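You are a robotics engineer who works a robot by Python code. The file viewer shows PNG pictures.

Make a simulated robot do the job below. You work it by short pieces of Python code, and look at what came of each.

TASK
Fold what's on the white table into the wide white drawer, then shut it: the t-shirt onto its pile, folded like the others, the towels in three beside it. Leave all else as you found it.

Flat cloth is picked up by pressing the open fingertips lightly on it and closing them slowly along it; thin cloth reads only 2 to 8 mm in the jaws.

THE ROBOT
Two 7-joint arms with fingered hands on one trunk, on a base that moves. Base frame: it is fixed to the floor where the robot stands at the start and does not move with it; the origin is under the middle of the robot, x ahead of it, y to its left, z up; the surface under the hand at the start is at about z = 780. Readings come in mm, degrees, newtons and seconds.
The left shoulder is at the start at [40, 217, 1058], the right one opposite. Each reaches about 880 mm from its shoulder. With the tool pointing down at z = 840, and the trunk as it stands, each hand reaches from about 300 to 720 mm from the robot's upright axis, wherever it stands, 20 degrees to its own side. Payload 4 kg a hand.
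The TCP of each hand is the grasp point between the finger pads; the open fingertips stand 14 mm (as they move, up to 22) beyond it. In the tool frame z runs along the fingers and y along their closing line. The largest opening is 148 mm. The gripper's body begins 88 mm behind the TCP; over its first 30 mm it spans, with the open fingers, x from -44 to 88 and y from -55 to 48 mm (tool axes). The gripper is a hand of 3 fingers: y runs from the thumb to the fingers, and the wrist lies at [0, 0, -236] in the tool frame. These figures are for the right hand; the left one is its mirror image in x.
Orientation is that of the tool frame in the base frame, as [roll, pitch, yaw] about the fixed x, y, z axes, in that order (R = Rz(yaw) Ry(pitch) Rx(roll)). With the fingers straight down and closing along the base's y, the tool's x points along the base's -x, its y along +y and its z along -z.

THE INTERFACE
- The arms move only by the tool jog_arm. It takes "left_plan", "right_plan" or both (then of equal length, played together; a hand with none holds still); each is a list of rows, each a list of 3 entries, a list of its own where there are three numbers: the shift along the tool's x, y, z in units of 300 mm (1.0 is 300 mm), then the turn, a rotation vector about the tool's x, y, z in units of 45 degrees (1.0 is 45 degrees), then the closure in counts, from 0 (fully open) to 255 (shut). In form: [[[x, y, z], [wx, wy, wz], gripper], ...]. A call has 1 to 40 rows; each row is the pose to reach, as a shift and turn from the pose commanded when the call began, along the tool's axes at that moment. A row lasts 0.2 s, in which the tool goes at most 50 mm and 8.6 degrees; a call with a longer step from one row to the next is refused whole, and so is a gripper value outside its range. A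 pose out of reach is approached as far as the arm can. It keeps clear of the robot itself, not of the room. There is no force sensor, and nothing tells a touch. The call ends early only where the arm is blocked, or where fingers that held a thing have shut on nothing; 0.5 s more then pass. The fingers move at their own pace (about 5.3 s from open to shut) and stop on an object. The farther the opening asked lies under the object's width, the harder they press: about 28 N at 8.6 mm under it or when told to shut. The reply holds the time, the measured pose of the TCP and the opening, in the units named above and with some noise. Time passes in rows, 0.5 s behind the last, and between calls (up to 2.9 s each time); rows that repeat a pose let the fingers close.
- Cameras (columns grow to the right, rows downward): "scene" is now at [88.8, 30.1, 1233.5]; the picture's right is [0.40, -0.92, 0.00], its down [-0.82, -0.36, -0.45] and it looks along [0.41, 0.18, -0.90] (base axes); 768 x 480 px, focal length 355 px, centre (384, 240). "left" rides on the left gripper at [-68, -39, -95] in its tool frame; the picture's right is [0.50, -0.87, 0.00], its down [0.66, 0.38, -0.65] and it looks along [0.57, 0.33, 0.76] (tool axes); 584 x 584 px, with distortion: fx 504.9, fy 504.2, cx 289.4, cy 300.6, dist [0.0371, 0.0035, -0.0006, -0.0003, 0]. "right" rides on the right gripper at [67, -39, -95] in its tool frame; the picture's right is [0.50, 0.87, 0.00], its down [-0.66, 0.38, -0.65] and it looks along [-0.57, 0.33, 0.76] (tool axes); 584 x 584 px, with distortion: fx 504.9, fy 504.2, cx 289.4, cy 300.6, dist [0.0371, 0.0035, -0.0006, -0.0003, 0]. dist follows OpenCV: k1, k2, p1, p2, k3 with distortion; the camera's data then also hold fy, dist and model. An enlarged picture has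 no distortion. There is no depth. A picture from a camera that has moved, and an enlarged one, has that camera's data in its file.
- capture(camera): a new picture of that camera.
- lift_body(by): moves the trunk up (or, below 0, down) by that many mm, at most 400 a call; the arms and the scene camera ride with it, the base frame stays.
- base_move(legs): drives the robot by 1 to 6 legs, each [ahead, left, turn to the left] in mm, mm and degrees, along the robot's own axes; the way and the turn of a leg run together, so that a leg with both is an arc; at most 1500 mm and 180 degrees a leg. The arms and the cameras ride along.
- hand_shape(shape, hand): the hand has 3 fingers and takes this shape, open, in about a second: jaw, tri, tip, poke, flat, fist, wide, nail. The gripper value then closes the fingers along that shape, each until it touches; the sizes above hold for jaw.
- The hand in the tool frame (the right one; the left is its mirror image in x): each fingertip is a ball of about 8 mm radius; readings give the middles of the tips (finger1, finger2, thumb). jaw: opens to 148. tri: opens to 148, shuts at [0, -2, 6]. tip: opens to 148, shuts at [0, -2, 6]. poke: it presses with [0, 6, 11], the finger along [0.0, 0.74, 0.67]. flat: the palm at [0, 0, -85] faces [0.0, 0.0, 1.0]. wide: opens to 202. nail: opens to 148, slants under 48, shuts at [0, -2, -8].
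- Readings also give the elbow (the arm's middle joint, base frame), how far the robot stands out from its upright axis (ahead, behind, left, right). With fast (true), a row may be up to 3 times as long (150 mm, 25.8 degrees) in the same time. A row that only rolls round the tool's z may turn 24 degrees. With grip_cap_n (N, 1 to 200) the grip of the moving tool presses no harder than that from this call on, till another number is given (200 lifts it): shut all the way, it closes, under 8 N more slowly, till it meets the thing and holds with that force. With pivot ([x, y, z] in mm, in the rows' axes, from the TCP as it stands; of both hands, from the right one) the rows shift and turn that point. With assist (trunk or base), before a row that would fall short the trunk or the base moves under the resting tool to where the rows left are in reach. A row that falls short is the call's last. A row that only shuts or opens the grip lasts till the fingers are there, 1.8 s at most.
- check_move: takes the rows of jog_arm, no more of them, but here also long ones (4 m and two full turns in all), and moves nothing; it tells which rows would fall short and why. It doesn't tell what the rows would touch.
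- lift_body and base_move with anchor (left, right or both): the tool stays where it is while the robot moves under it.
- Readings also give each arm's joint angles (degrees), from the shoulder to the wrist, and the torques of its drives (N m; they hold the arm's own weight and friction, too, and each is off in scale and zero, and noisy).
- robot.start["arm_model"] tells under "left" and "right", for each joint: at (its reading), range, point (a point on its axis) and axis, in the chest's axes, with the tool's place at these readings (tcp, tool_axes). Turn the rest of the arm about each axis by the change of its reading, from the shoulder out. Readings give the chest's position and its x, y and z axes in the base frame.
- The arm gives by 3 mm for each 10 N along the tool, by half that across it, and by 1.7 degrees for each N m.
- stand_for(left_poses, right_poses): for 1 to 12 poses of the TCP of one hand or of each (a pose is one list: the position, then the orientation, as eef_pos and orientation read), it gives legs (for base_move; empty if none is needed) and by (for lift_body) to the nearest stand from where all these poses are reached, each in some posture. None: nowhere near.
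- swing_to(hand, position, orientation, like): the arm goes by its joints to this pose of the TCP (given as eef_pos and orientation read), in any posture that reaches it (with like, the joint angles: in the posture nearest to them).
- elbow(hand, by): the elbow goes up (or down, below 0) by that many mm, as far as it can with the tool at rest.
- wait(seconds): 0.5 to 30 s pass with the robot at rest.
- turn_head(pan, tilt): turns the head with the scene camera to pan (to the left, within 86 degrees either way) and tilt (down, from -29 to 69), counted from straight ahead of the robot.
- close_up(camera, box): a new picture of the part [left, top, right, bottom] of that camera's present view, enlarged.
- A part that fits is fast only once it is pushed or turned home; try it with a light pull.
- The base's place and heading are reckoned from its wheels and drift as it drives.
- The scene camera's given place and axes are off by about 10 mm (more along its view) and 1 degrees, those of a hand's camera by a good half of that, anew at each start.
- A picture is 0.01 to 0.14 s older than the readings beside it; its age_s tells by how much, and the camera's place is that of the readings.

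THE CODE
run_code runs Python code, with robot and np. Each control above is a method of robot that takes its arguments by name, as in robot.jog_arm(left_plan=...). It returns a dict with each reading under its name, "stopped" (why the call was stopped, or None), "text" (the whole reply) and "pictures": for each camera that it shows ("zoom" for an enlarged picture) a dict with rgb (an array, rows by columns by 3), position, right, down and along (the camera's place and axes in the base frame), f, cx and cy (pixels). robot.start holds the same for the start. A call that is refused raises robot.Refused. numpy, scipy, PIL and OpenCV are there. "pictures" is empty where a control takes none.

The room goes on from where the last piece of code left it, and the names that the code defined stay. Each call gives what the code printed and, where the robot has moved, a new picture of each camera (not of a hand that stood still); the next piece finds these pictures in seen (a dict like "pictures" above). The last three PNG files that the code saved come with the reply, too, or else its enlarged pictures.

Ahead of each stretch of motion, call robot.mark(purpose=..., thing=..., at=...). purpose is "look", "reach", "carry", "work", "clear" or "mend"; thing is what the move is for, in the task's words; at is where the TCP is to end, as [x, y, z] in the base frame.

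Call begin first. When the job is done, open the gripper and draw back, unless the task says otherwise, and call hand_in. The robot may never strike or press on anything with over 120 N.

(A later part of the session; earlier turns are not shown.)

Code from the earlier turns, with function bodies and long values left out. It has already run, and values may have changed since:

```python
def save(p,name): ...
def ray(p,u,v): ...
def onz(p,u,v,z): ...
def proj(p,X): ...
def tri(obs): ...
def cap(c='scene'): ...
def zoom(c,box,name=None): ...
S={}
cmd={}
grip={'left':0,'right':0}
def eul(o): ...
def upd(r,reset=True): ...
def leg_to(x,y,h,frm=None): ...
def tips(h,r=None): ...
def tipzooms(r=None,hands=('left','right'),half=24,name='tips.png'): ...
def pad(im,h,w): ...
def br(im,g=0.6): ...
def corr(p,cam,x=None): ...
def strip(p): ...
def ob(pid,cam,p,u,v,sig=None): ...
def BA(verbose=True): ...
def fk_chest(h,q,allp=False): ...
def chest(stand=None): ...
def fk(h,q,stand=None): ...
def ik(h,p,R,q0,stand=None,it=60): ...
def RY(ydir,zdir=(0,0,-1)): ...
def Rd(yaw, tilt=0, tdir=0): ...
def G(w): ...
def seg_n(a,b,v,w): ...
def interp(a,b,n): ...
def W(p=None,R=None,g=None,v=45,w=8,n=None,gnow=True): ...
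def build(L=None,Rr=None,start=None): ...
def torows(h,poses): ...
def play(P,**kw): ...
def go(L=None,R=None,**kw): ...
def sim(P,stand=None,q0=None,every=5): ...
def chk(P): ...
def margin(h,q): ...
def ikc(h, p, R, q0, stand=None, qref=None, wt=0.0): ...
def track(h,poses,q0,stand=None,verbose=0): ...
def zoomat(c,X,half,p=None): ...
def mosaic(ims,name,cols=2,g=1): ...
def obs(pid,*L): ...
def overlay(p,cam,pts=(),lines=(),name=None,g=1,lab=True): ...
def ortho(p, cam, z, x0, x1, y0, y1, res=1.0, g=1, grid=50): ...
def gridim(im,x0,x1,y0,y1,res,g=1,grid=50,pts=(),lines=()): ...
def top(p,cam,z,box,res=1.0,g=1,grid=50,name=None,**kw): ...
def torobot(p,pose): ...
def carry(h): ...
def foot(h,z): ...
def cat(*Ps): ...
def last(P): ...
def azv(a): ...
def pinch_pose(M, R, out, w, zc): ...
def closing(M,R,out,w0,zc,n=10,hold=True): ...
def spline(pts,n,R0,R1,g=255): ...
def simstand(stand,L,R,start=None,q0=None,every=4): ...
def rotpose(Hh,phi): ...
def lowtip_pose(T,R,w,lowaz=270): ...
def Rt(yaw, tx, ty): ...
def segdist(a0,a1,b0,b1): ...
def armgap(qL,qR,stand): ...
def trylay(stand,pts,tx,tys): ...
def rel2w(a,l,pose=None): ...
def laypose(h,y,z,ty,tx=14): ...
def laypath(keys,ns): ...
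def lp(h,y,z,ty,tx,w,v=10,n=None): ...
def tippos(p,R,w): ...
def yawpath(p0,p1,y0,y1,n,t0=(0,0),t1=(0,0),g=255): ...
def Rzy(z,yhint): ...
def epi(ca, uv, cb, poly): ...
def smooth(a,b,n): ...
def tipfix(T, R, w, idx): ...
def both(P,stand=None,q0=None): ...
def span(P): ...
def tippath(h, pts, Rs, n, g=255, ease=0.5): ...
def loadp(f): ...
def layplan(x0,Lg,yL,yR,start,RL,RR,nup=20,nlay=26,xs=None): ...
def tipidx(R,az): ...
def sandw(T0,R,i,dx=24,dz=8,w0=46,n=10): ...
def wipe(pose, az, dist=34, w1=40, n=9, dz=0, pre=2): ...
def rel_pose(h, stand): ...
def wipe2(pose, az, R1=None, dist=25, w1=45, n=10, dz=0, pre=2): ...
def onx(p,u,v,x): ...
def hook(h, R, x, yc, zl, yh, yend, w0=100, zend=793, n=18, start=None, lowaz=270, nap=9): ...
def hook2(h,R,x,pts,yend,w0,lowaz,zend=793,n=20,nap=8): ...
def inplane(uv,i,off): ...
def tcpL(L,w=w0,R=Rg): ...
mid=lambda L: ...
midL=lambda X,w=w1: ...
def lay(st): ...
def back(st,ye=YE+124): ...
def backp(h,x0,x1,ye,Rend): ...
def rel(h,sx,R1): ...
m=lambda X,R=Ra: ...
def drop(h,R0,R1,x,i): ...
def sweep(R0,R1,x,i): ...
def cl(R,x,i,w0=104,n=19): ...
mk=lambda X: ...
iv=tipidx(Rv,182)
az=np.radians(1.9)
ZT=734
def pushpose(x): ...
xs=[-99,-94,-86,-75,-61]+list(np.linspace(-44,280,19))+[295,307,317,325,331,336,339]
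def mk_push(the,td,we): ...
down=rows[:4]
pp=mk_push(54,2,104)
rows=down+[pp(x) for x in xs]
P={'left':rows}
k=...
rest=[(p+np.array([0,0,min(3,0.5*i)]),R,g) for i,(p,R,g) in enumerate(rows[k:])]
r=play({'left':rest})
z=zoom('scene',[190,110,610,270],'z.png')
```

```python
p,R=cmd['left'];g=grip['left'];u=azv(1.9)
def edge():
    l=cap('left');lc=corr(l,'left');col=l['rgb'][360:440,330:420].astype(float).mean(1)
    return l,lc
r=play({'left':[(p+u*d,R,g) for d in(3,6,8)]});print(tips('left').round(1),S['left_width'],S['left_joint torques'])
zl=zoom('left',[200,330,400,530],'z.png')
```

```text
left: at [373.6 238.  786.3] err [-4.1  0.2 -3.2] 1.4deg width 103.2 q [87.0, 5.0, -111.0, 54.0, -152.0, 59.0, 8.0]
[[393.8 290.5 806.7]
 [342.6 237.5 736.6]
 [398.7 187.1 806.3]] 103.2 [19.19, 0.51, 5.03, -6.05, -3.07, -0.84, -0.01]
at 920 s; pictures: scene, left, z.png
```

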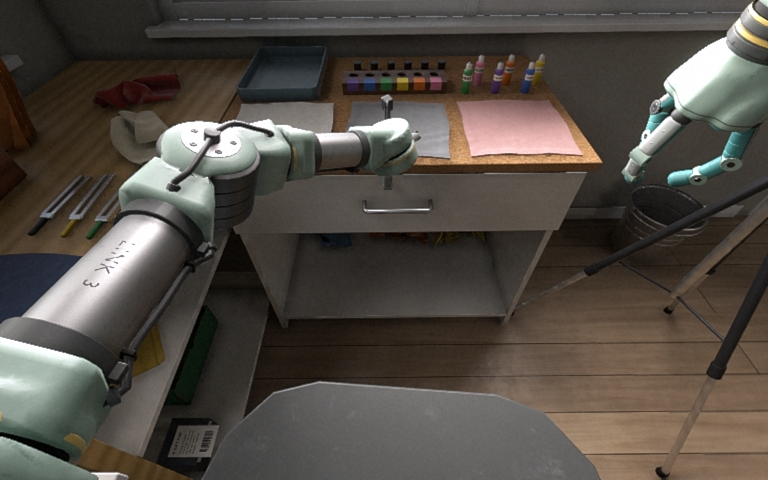

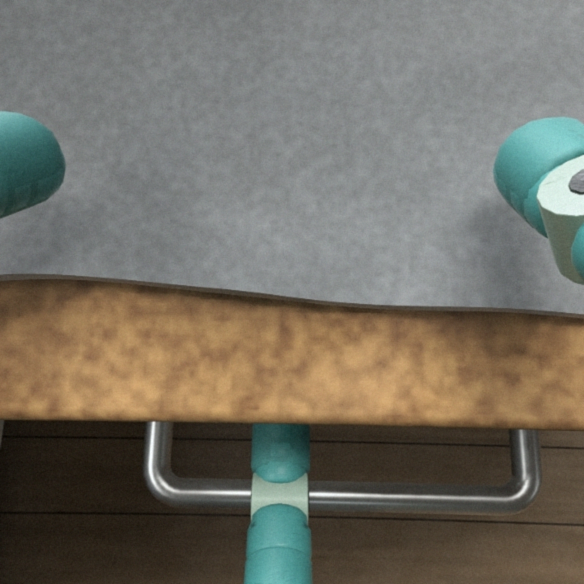

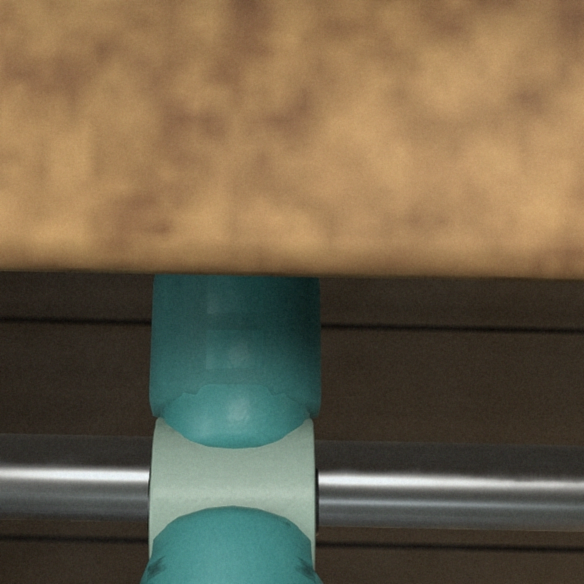

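```python
for i in range(3):
    p,R=cmd['left']
    r=play({'left':[(p+u*d,R,g) for d in(3,5,7)]})
    lag=(cmd['left'][0]-np.array(S['left_eef_pos']))@u;print('lag',round(lag,1),tips('left')[1].round(1),S['left_joint torques'])
    if lag>5.8 or r.get('stopped'): break
z=zoom('scene',[500,140,620,250],'z.png')
```

```text
left: at [378.4 237.9 788.3] err [-6.3 -0.1 -1.2] 2.0deg width 105.1 q [87.0, 4.0, -110.0, 51.0, -150.0, 57.0, 5.0]
lag 6.3 [343.4 237.5 735.6] [18.55, 1.22, 4.21, -7.2, -3.35, -1.06, 0.0]
at 921 s; pictures: scene, left, z.png
```

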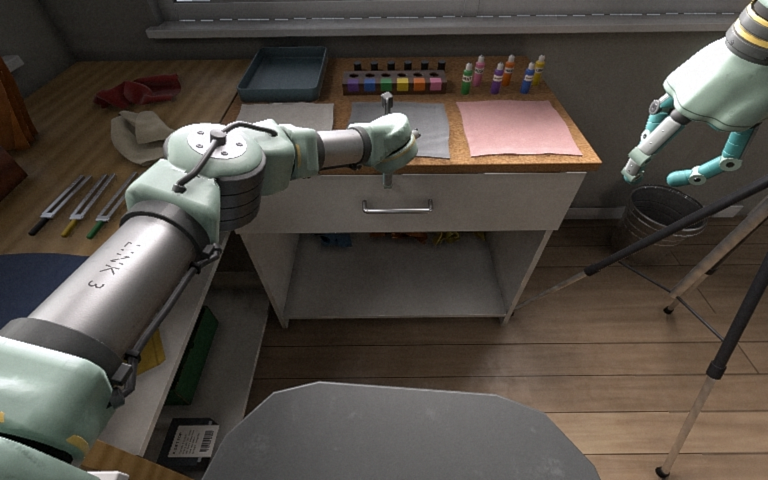

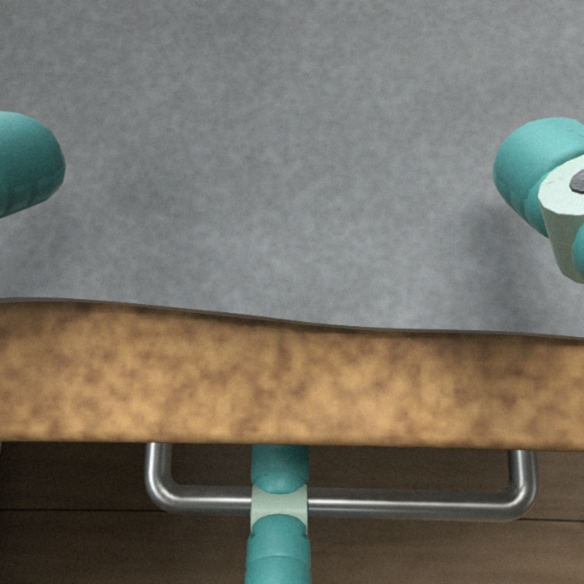

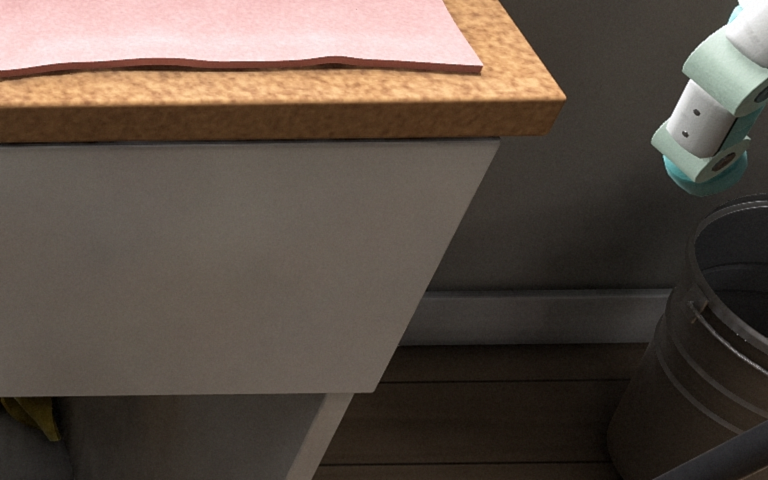

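```python
p,R=cmd['left'];t0=p+R.apply([0,0,6])
rowsL=tippath('left',[t0+[-35,0,4],t0+[-120,40,50],t0+[-240,170,150]],[(0.15,R),(1,Rd(125,25,5))],16,g=0,ease=0.7)
for i in range(4): rowsL[i]=(rowsL[i][0],rowsL[i][1],grip['left'])
rowsR=[(*cmd['right'],0)]*len(rowsL)
P={'left':rowsL,'right':rowsR};both(P);r=chk(P)
if 'every row' in r['text']:
    robot.mark(purpose='clear',thing='wide white drawer',at=list(rowsL[-1][0].round()))
    r=play(P,grip_cap_n=200)
    c=cap('scene');cc=corr(c,'scene');z=zoom('scene',[190,100,610,280],'z.png');zc=corr(z,'scene')
```

```text
left err 0 margin 13 [120, 40, -112, 107, -119, 88, -11] | right err 0 margin 31 [125, 50, -110, 99, -107, 105, 14] | gap 370
every row is in reach
left fingertips at the last pose, as now bent (base frame): [[172.0, 463.0, 948.0], [92.0, 404.0, 910.0], [181.0, 359.0, 949.0]]
right fingertips at the last pose, as now bent (base frame): [[56.0, -125.0, 971.0], [59.0, -77.0, 972.0], [99.0, -104.0, 979.0]]
left: at [146.5 408.4 941.1] err [-0.5  0.4 -0.3] 0.3deg width 146.5 q [123.0, 40.0, -116.0, 109.0, -117.0, 85.0, -9.0]
right: at [  70.1 -102.2  980.3] err [-0.7 -0.2  0.5] 0.1deg width 146.5 q [136.0, 47.0, -127.0, 101.0, -95.0, 92.0, 16.0]
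at 926 s; pictures: scene, right, left, z.png
```

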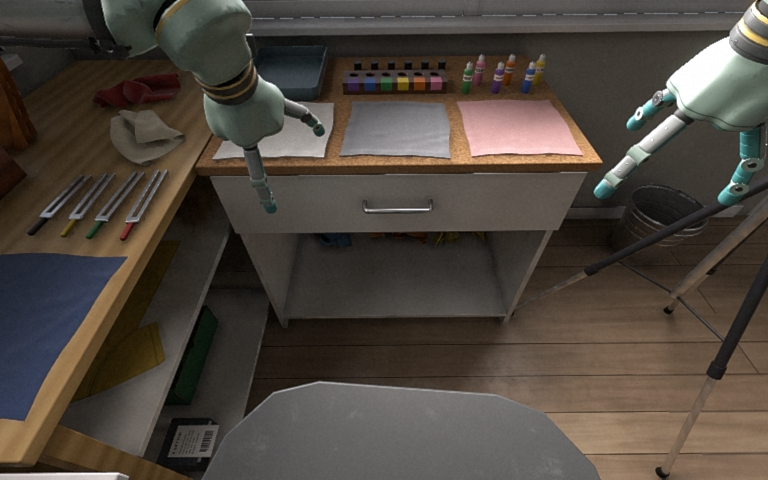

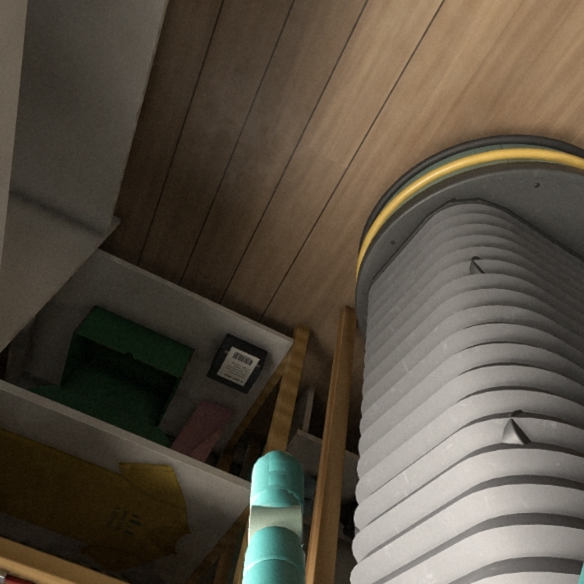

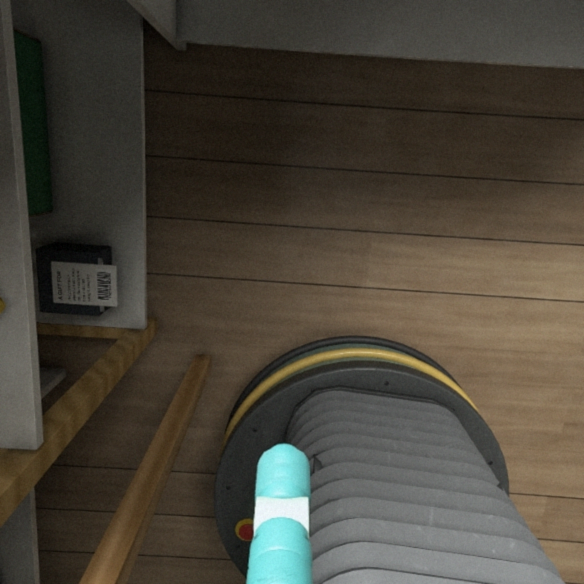

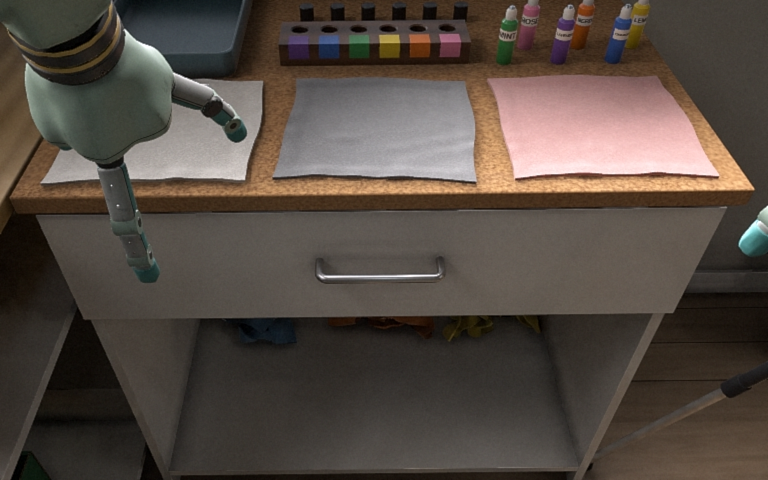

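```python
print('handle',onz(zc,380,278,670).round(),'cork edge',onz(zc,380,194,780).round(),'front top',onz(zc,380,210,754).round())
s0=robot.start['pictures']['scene'];mosaic([s0,c],'z.png',g=0.7)
```

```text
handle [315. 213. 670.] cork edge [345. 216. 780.] front top [348. 215. 754.]
cell 768 480
at 926 s; pictures: z.png
```

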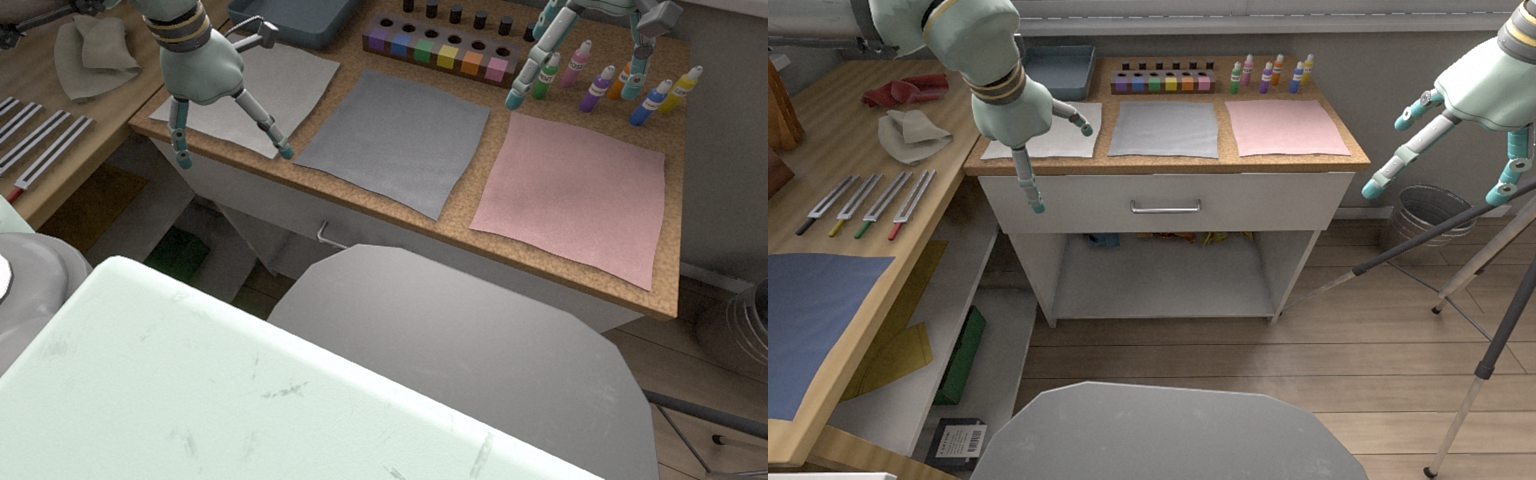

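Request:
hand_in()

```text
Handed in.
```

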